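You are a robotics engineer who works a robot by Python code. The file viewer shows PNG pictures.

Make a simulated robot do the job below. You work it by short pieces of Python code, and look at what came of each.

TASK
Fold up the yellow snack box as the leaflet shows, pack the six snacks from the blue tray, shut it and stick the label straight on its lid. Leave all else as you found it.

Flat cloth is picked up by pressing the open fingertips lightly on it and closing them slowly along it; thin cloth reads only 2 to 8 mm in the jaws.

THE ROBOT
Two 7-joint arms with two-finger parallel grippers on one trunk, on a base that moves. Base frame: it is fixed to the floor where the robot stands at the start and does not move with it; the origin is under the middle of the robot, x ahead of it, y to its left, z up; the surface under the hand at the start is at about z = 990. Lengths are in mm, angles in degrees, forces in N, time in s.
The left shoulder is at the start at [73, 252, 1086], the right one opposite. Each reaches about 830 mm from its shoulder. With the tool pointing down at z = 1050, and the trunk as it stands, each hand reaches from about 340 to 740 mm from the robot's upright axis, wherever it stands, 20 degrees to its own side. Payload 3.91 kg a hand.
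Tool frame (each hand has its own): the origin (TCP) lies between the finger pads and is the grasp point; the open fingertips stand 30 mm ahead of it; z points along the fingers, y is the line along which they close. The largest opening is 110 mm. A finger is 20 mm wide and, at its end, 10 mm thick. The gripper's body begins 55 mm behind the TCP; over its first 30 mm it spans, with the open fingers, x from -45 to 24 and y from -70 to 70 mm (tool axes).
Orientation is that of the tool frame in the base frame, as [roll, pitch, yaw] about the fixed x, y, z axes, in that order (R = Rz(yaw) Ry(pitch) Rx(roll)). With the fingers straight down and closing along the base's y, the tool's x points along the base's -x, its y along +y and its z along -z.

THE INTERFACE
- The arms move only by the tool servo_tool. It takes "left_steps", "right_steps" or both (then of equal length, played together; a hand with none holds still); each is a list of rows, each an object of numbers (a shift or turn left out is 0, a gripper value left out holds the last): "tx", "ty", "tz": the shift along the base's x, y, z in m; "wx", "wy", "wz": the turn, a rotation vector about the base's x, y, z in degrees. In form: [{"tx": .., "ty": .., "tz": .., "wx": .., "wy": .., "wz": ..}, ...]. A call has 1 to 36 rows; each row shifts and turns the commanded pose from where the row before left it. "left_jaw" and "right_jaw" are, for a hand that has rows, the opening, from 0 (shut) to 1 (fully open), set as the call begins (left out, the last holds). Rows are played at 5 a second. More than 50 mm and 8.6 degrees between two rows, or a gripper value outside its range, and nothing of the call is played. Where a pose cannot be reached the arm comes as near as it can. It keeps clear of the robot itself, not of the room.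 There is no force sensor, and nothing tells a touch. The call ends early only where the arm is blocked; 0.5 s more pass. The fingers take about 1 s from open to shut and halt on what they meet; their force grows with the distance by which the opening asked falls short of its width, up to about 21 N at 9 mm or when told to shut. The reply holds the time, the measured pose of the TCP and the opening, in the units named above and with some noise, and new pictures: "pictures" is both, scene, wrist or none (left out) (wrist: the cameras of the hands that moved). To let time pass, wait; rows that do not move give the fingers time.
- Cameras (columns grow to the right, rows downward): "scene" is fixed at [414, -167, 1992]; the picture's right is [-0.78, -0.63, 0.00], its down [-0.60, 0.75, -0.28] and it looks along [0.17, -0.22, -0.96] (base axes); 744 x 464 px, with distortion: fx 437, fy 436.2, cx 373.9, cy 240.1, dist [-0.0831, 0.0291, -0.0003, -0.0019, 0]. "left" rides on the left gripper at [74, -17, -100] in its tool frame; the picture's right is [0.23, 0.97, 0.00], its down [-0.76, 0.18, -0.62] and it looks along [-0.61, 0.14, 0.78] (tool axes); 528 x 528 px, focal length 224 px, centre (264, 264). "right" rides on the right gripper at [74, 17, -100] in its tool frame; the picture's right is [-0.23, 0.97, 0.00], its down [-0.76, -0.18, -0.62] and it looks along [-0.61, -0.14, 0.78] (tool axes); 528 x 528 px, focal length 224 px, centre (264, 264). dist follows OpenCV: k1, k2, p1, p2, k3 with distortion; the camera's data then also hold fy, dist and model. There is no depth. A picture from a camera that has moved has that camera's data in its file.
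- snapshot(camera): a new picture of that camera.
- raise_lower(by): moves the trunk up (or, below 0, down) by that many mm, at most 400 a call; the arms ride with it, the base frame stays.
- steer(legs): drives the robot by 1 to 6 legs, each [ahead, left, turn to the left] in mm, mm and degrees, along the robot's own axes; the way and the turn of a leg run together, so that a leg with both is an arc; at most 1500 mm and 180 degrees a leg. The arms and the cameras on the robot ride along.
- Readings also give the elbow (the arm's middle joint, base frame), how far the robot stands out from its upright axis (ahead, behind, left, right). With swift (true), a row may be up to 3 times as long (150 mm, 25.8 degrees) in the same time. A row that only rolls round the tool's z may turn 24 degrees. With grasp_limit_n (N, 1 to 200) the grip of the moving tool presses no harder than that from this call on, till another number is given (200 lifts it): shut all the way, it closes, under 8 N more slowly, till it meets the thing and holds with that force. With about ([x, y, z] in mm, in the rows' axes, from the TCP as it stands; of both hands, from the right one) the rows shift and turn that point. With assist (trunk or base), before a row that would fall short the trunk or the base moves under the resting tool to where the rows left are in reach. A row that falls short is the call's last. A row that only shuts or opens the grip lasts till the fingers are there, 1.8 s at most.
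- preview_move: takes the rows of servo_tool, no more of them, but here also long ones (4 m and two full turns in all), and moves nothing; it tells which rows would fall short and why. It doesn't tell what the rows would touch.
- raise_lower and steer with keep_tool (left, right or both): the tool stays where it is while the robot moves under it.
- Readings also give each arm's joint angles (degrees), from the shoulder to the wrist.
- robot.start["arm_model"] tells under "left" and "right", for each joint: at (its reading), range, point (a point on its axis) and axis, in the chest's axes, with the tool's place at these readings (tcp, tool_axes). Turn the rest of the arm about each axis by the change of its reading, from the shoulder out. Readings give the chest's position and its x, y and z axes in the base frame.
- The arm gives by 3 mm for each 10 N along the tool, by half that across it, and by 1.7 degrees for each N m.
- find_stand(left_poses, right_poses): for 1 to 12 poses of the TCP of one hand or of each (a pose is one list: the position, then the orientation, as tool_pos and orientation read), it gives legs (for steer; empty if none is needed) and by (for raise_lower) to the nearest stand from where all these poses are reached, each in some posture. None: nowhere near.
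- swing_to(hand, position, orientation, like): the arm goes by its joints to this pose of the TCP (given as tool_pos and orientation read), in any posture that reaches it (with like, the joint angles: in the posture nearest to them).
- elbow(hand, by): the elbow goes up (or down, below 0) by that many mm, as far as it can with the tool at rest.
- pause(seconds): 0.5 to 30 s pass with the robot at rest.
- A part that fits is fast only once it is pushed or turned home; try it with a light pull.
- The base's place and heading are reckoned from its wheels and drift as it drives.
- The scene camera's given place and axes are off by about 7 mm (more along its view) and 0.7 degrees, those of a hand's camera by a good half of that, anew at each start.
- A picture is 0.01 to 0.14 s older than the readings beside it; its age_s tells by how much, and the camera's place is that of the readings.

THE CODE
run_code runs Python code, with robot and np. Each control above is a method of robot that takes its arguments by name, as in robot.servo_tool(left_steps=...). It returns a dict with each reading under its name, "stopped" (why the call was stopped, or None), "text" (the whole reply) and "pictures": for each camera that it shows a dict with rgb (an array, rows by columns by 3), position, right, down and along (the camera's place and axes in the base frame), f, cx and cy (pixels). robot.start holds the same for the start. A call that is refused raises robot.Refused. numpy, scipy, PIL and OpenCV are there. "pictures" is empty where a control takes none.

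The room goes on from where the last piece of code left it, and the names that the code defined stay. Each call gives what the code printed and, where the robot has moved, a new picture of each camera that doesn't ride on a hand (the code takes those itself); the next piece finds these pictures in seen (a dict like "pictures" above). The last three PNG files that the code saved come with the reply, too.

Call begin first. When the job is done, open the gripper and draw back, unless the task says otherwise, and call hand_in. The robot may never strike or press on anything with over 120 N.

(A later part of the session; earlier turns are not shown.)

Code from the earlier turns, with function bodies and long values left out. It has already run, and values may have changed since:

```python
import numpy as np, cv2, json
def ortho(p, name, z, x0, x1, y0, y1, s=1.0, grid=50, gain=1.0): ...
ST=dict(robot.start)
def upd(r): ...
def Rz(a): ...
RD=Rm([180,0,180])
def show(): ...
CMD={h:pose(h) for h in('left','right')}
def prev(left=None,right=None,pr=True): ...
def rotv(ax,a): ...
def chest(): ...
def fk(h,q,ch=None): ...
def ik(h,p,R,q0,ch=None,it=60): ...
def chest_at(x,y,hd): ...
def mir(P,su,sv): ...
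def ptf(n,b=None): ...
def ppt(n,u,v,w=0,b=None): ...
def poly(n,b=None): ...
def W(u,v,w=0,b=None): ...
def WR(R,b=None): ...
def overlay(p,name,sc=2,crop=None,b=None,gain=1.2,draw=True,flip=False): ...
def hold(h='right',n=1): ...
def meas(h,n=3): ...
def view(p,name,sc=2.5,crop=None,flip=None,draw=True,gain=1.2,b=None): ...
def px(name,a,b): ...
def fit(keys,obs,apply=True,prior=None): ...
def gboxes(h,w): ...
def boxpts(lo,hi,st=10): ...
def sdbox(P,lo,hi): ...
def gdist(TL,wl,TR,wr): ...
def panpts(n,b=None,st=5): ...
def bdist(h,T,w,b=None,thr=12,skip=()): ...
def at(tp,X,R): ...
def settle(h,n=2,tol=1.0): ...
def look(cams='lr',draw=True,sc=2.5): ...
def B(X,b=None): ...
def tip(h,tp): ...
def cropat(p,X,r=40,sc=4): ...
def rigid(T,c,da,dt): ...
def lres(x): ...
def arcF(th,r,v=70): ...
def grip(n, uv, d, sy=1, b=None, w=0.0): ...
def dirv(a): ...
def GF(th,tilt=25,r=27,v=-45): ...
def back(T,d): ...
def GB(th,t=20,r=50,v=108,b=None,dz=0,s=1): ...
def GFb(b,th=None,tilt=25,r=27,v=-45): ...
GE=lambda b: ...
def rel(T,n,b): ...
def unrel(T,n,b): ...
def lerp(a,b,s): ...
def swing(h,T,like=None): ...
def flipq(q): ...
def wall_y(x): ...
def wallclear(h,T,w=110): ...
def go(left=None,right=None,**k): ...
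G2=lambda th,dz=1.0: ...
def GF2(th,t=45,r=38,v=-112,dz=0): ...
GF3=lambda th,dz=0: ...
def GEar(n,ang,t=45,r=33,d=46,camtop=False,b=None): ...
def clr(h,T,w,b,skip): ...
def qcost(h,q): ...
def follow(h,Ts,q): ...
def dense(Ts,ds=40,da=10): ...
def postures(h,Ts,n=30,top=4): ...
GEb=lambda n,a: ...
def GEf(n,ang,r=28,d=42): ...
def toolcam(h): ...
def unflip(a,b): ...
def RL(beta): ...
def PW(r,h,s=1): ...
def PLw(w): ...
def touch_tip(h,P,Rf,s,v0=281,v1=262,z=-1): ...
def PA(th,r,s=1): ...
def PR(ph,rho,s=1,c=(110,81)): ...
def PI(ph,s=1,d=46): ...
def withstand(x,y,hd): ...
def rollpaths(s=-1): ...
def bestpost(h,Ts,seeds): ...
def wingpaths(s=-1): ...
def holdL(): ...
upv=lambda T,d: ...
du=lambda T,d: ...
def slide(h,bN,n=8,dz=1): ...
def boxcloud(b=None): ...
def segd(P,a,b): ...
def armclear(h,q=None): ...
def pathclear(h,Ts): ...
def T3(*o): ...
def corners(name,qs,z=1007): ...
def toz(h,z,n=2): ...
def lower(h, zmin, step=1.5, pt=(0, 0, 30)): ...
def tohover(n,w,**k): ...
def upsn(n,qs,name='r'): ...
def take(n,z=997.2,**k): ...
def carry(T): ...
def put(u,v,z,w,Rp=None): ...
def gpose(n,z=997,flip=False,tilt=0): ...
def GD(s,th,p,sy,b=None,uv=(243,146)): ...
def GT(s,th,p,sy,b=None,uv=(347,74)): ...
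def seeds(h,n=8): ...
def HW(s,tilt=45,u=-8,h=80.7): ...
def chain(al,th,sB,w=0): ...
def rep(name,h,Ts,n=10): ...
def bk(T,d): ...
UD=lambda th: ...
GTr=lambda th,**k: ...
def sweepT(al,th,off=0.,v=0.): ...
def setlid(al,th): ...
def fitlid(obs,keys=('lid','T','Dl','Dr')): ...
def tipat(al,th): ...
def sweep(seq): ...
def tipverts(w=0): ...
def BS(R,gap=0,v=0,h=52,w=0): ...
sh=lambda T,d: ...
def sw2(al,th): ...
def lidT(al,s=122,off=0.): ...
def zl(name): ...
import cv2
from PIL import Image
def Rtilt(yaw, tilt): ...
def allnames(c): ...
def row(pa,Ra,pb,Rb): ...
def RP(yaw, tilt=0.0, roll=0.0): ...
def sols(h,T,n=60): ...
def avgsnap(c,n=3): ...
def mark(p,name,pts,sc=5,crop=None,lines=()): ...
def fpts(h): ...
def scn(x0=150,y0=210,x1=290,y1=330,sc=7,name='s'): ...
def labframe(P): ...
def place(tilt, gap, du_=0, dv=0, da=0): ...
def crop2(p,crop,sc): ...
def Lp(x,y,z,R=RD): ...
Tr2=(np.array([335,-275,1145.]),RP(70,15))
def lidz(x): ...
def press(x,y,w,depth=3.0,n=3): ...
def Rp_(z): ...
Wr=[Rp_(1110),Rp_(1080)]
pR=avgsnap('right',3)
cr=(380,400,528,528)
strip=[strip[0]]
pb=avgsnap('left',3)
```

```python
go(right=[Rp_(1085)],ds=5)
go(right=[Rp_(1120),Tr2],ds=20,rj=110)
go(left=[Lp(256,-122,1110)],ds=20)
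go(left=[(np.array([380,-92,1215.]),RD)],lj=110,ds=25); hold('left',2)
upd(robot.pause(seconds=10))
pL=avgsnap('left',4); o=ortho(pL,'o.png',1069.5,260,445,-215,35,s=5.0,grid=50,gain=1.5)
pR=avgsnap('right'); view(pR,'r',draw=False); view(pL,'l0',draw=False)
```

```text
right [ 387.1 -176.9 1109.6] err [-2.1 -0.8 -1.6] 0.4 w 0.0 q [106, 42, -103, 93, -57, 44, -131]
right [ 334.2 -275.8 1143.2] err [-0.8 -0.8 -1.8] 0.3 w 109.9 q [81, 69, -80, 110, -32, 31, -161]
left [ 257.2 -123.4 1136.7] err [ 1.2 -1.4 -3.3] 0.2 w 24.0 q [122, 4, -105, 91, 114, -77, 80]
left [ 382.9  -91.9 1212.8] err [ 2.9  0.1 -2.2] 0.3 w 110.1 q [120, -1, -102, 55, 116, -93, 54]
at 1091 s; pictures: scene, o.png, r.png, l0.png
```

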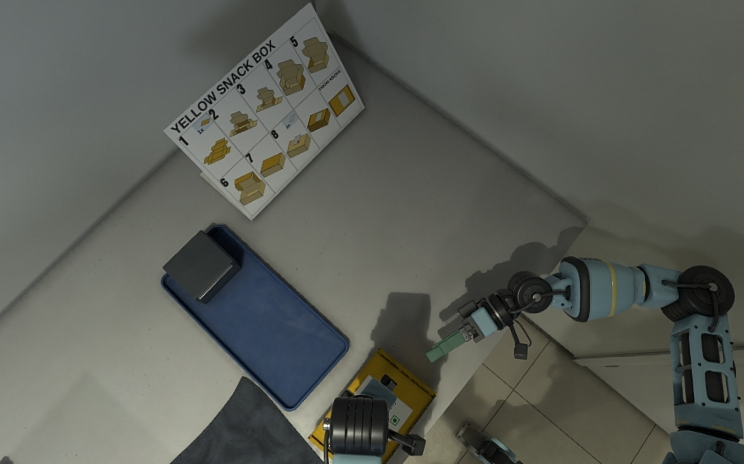

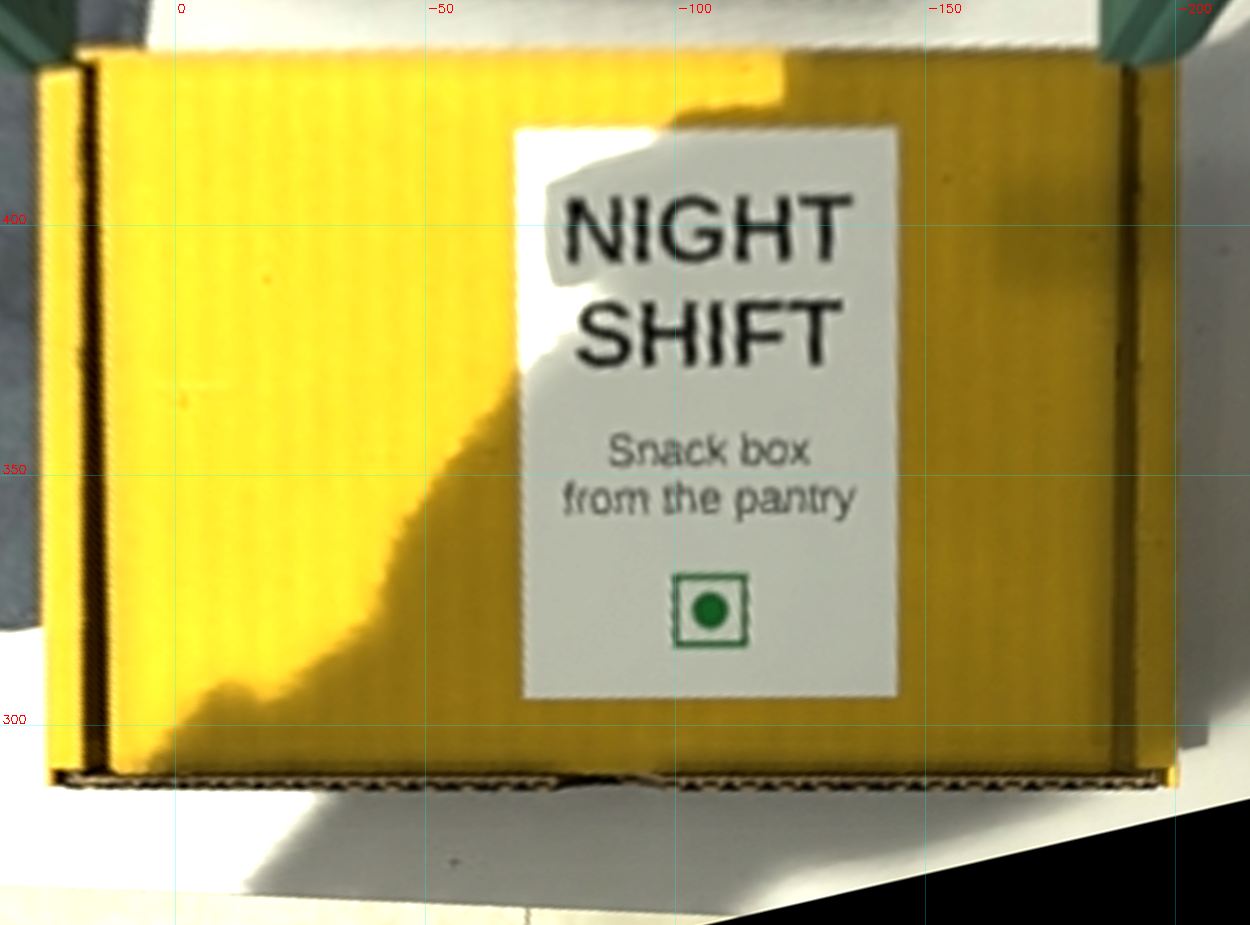

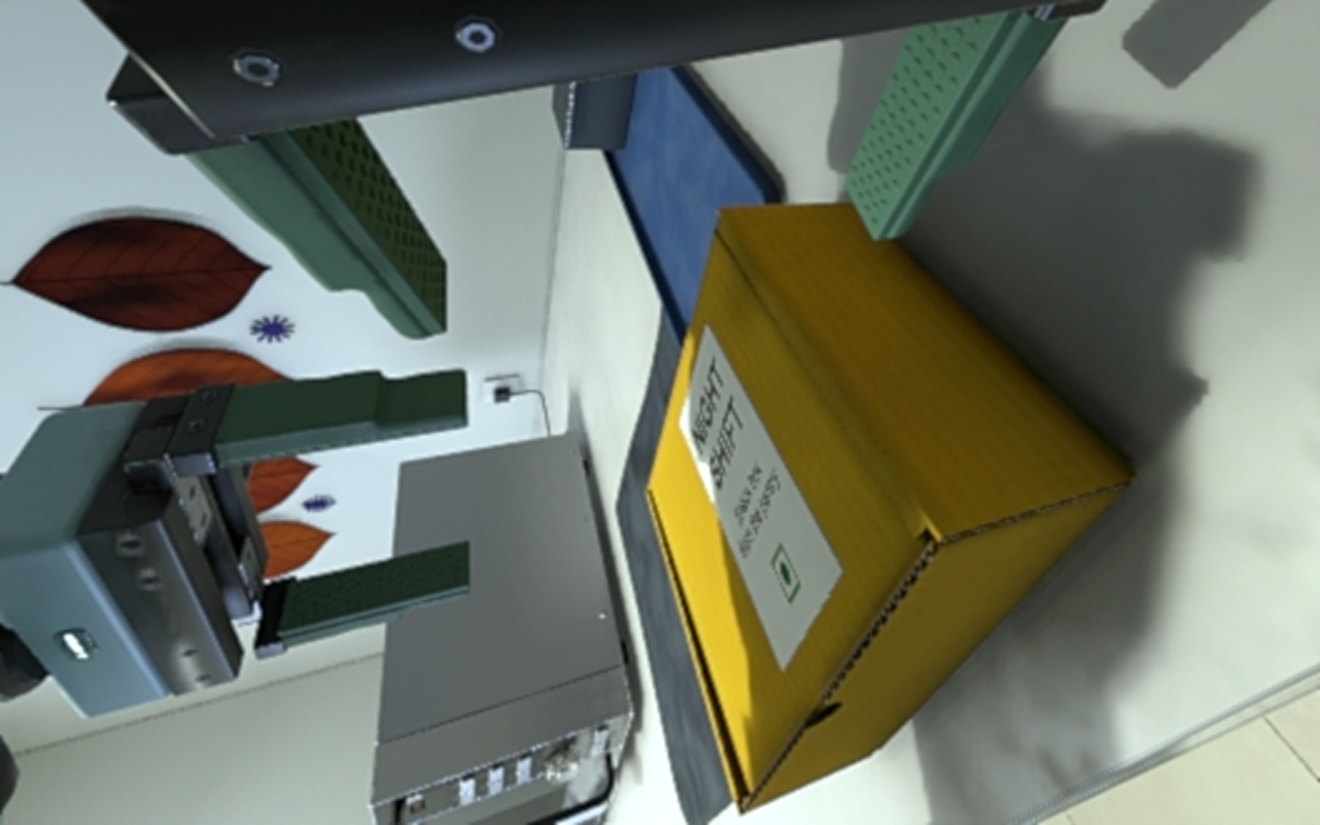

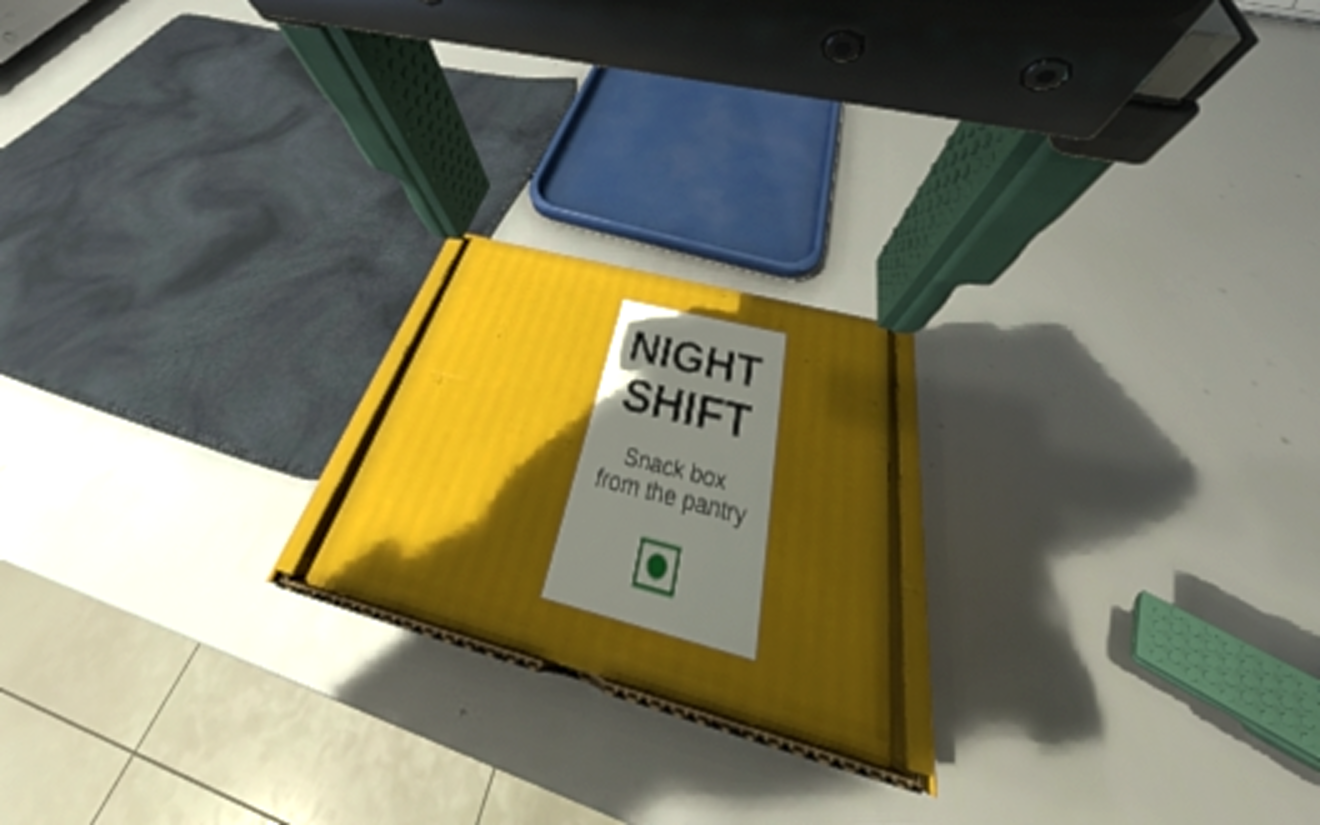

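```python
Wl=[(np.array([340,60,1240.]),Rz(-15)@RD),(np.array([260,180,1220.]),Rz(-30)@RD)]
Wr2=[(np.array([345,-320,1215.]),RP(55,25))]
if prev(left=Wl): go(left=Wl,lj=110,ds=30)
q=follow('right',dense([CMD['right']]+Wr2),np.array(ST['right_joint angles']))
print(None if q is None else [(np.round(fk('right',x)[2][3]).tolist(),np.round(x).tolist()) for x in q])
if prev(right=Wr2): go(right=Wr2,rj=110,ds=20)
upd(robot.pause(seconds=5)); show()
now=avgsnap('scene')['rgb']; st=np.asarray(robot.start['pictures']['scene']['rgb'])
Image.fromarray(np.vstack([cv2.resize(st,None,fx=1.6,fy=1.6),cv2.resize(now,None,fx=1.6,fy=1.6)])).save('m.png')
```

```text
every row is in reach
left [ 261.4  180.  1217.2] err [ 1.4  0.  -2.8] 0.6 w 110.1 q [130, 52, -103, 110, 112, -94, 27]
[([23.0, -628.0, 1222.0], [84.0, 69.0, -83.0, 110.0, -30.0, 30.0, -162.0]), ([14.0, -634.0, 1263.0], [104.0, 71.0, -101.0, 113.0, -30.0, 26.0, -155.0]), ([3.0, -636.0, 1294.0], [121.0, 72.0, -116.0, 114.0, -37.0, 24.0, -143.0]), ([-7.0, -636.0, 1317.0], [135.0, 72.0, -125.0, 115.0, -47.0, 25.0, -128.0])]
every row is in reach
right [ 344.7 -321.6 1211.5] err [-0.3 -1.6 -3.5] 0.2 w 109.9 q [108, 75, -94, 115, -61, 32, -117]
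left [261.7, 179.6, 1216.8] [-179.8, 0.1, 150.3] w 110.1 q [130.1, 51.6, -103.1, 110.0, 112.4, -94.6, 26.8] elb [69.1, 419.8, 1368.2]
right [344.8, -321.3, 1211.4] [115.2, 0.1, 145.1] w 109.9 q [107.6, 74.8, -93.8, 115.3, -61.0, 31.7, -117.5] elb [-6.3, -641.7, 1274.2]
base [-135.9, -74.9, 0.7] out [514.0, 280.0, 567.0, 634.0] chest [-144.8, -77.5, 1258.7] trunk [-509.0, 5.0] clock 1099.8
at 1100 s; pictures: scene, m.png
```

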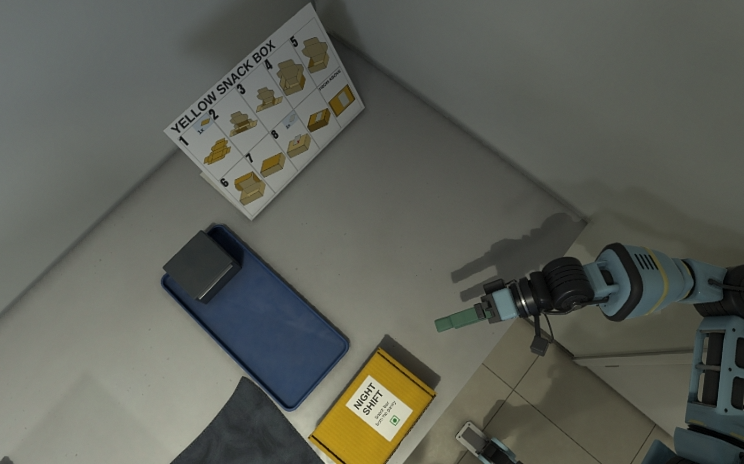

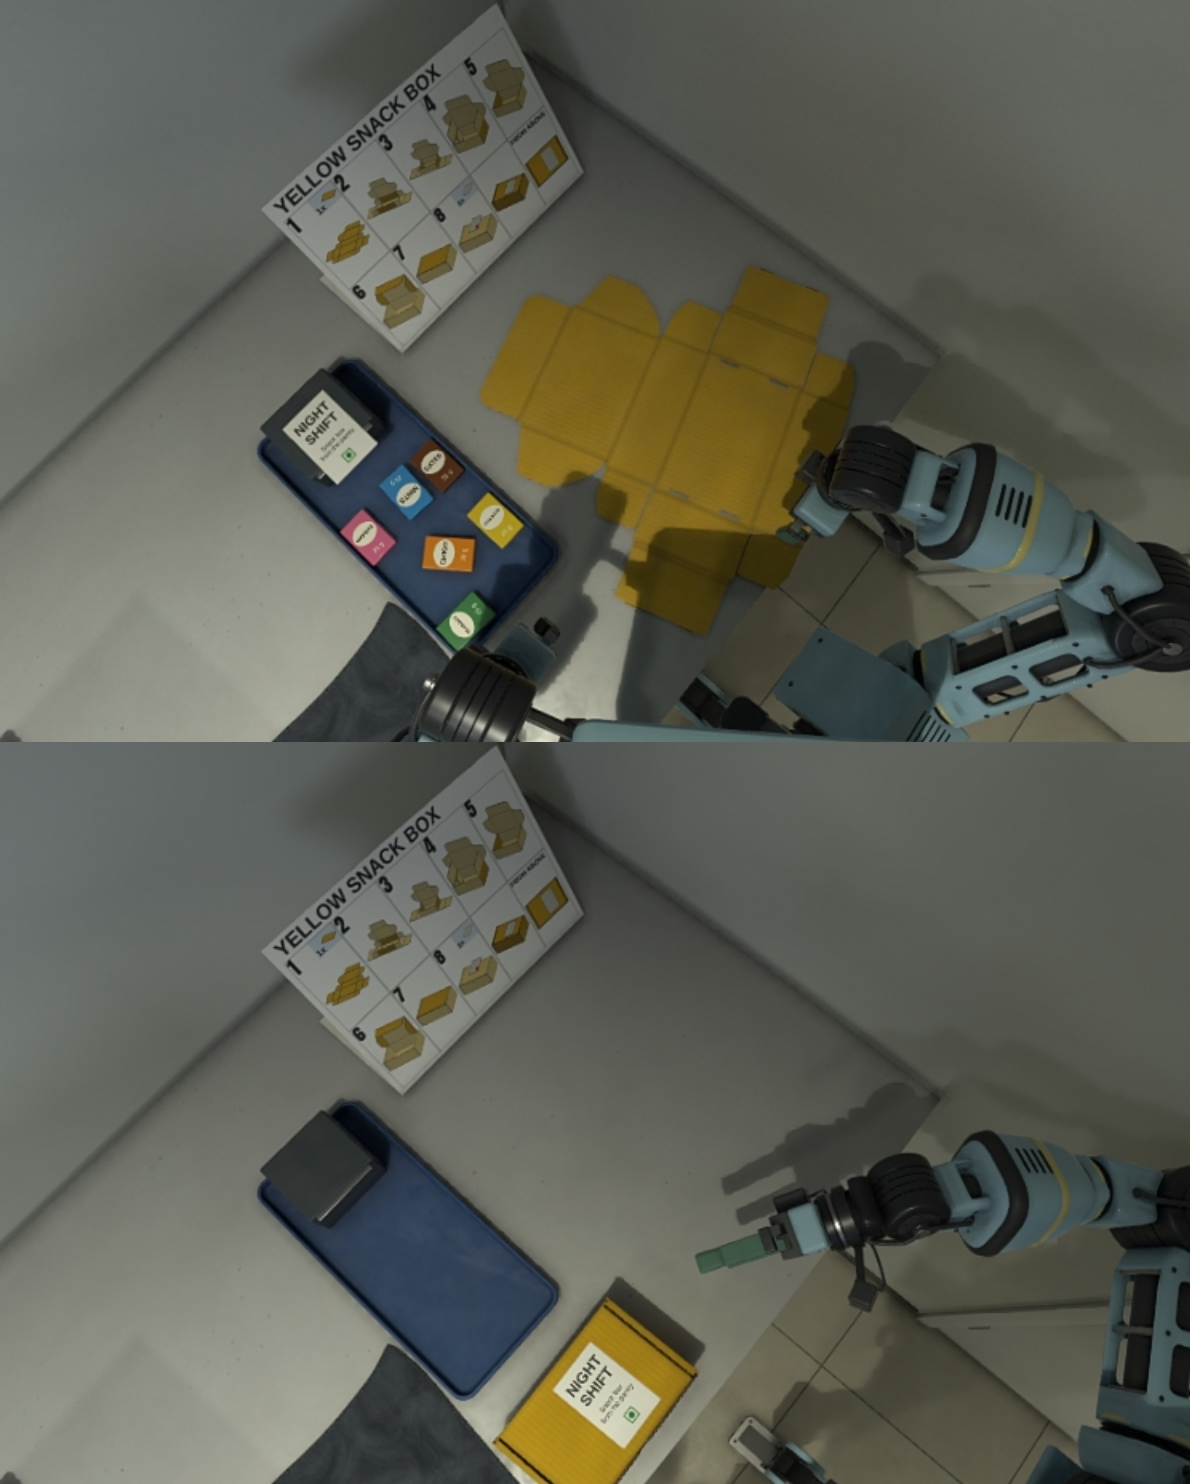

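Request:
hand_in()

```text
Handed in.
```

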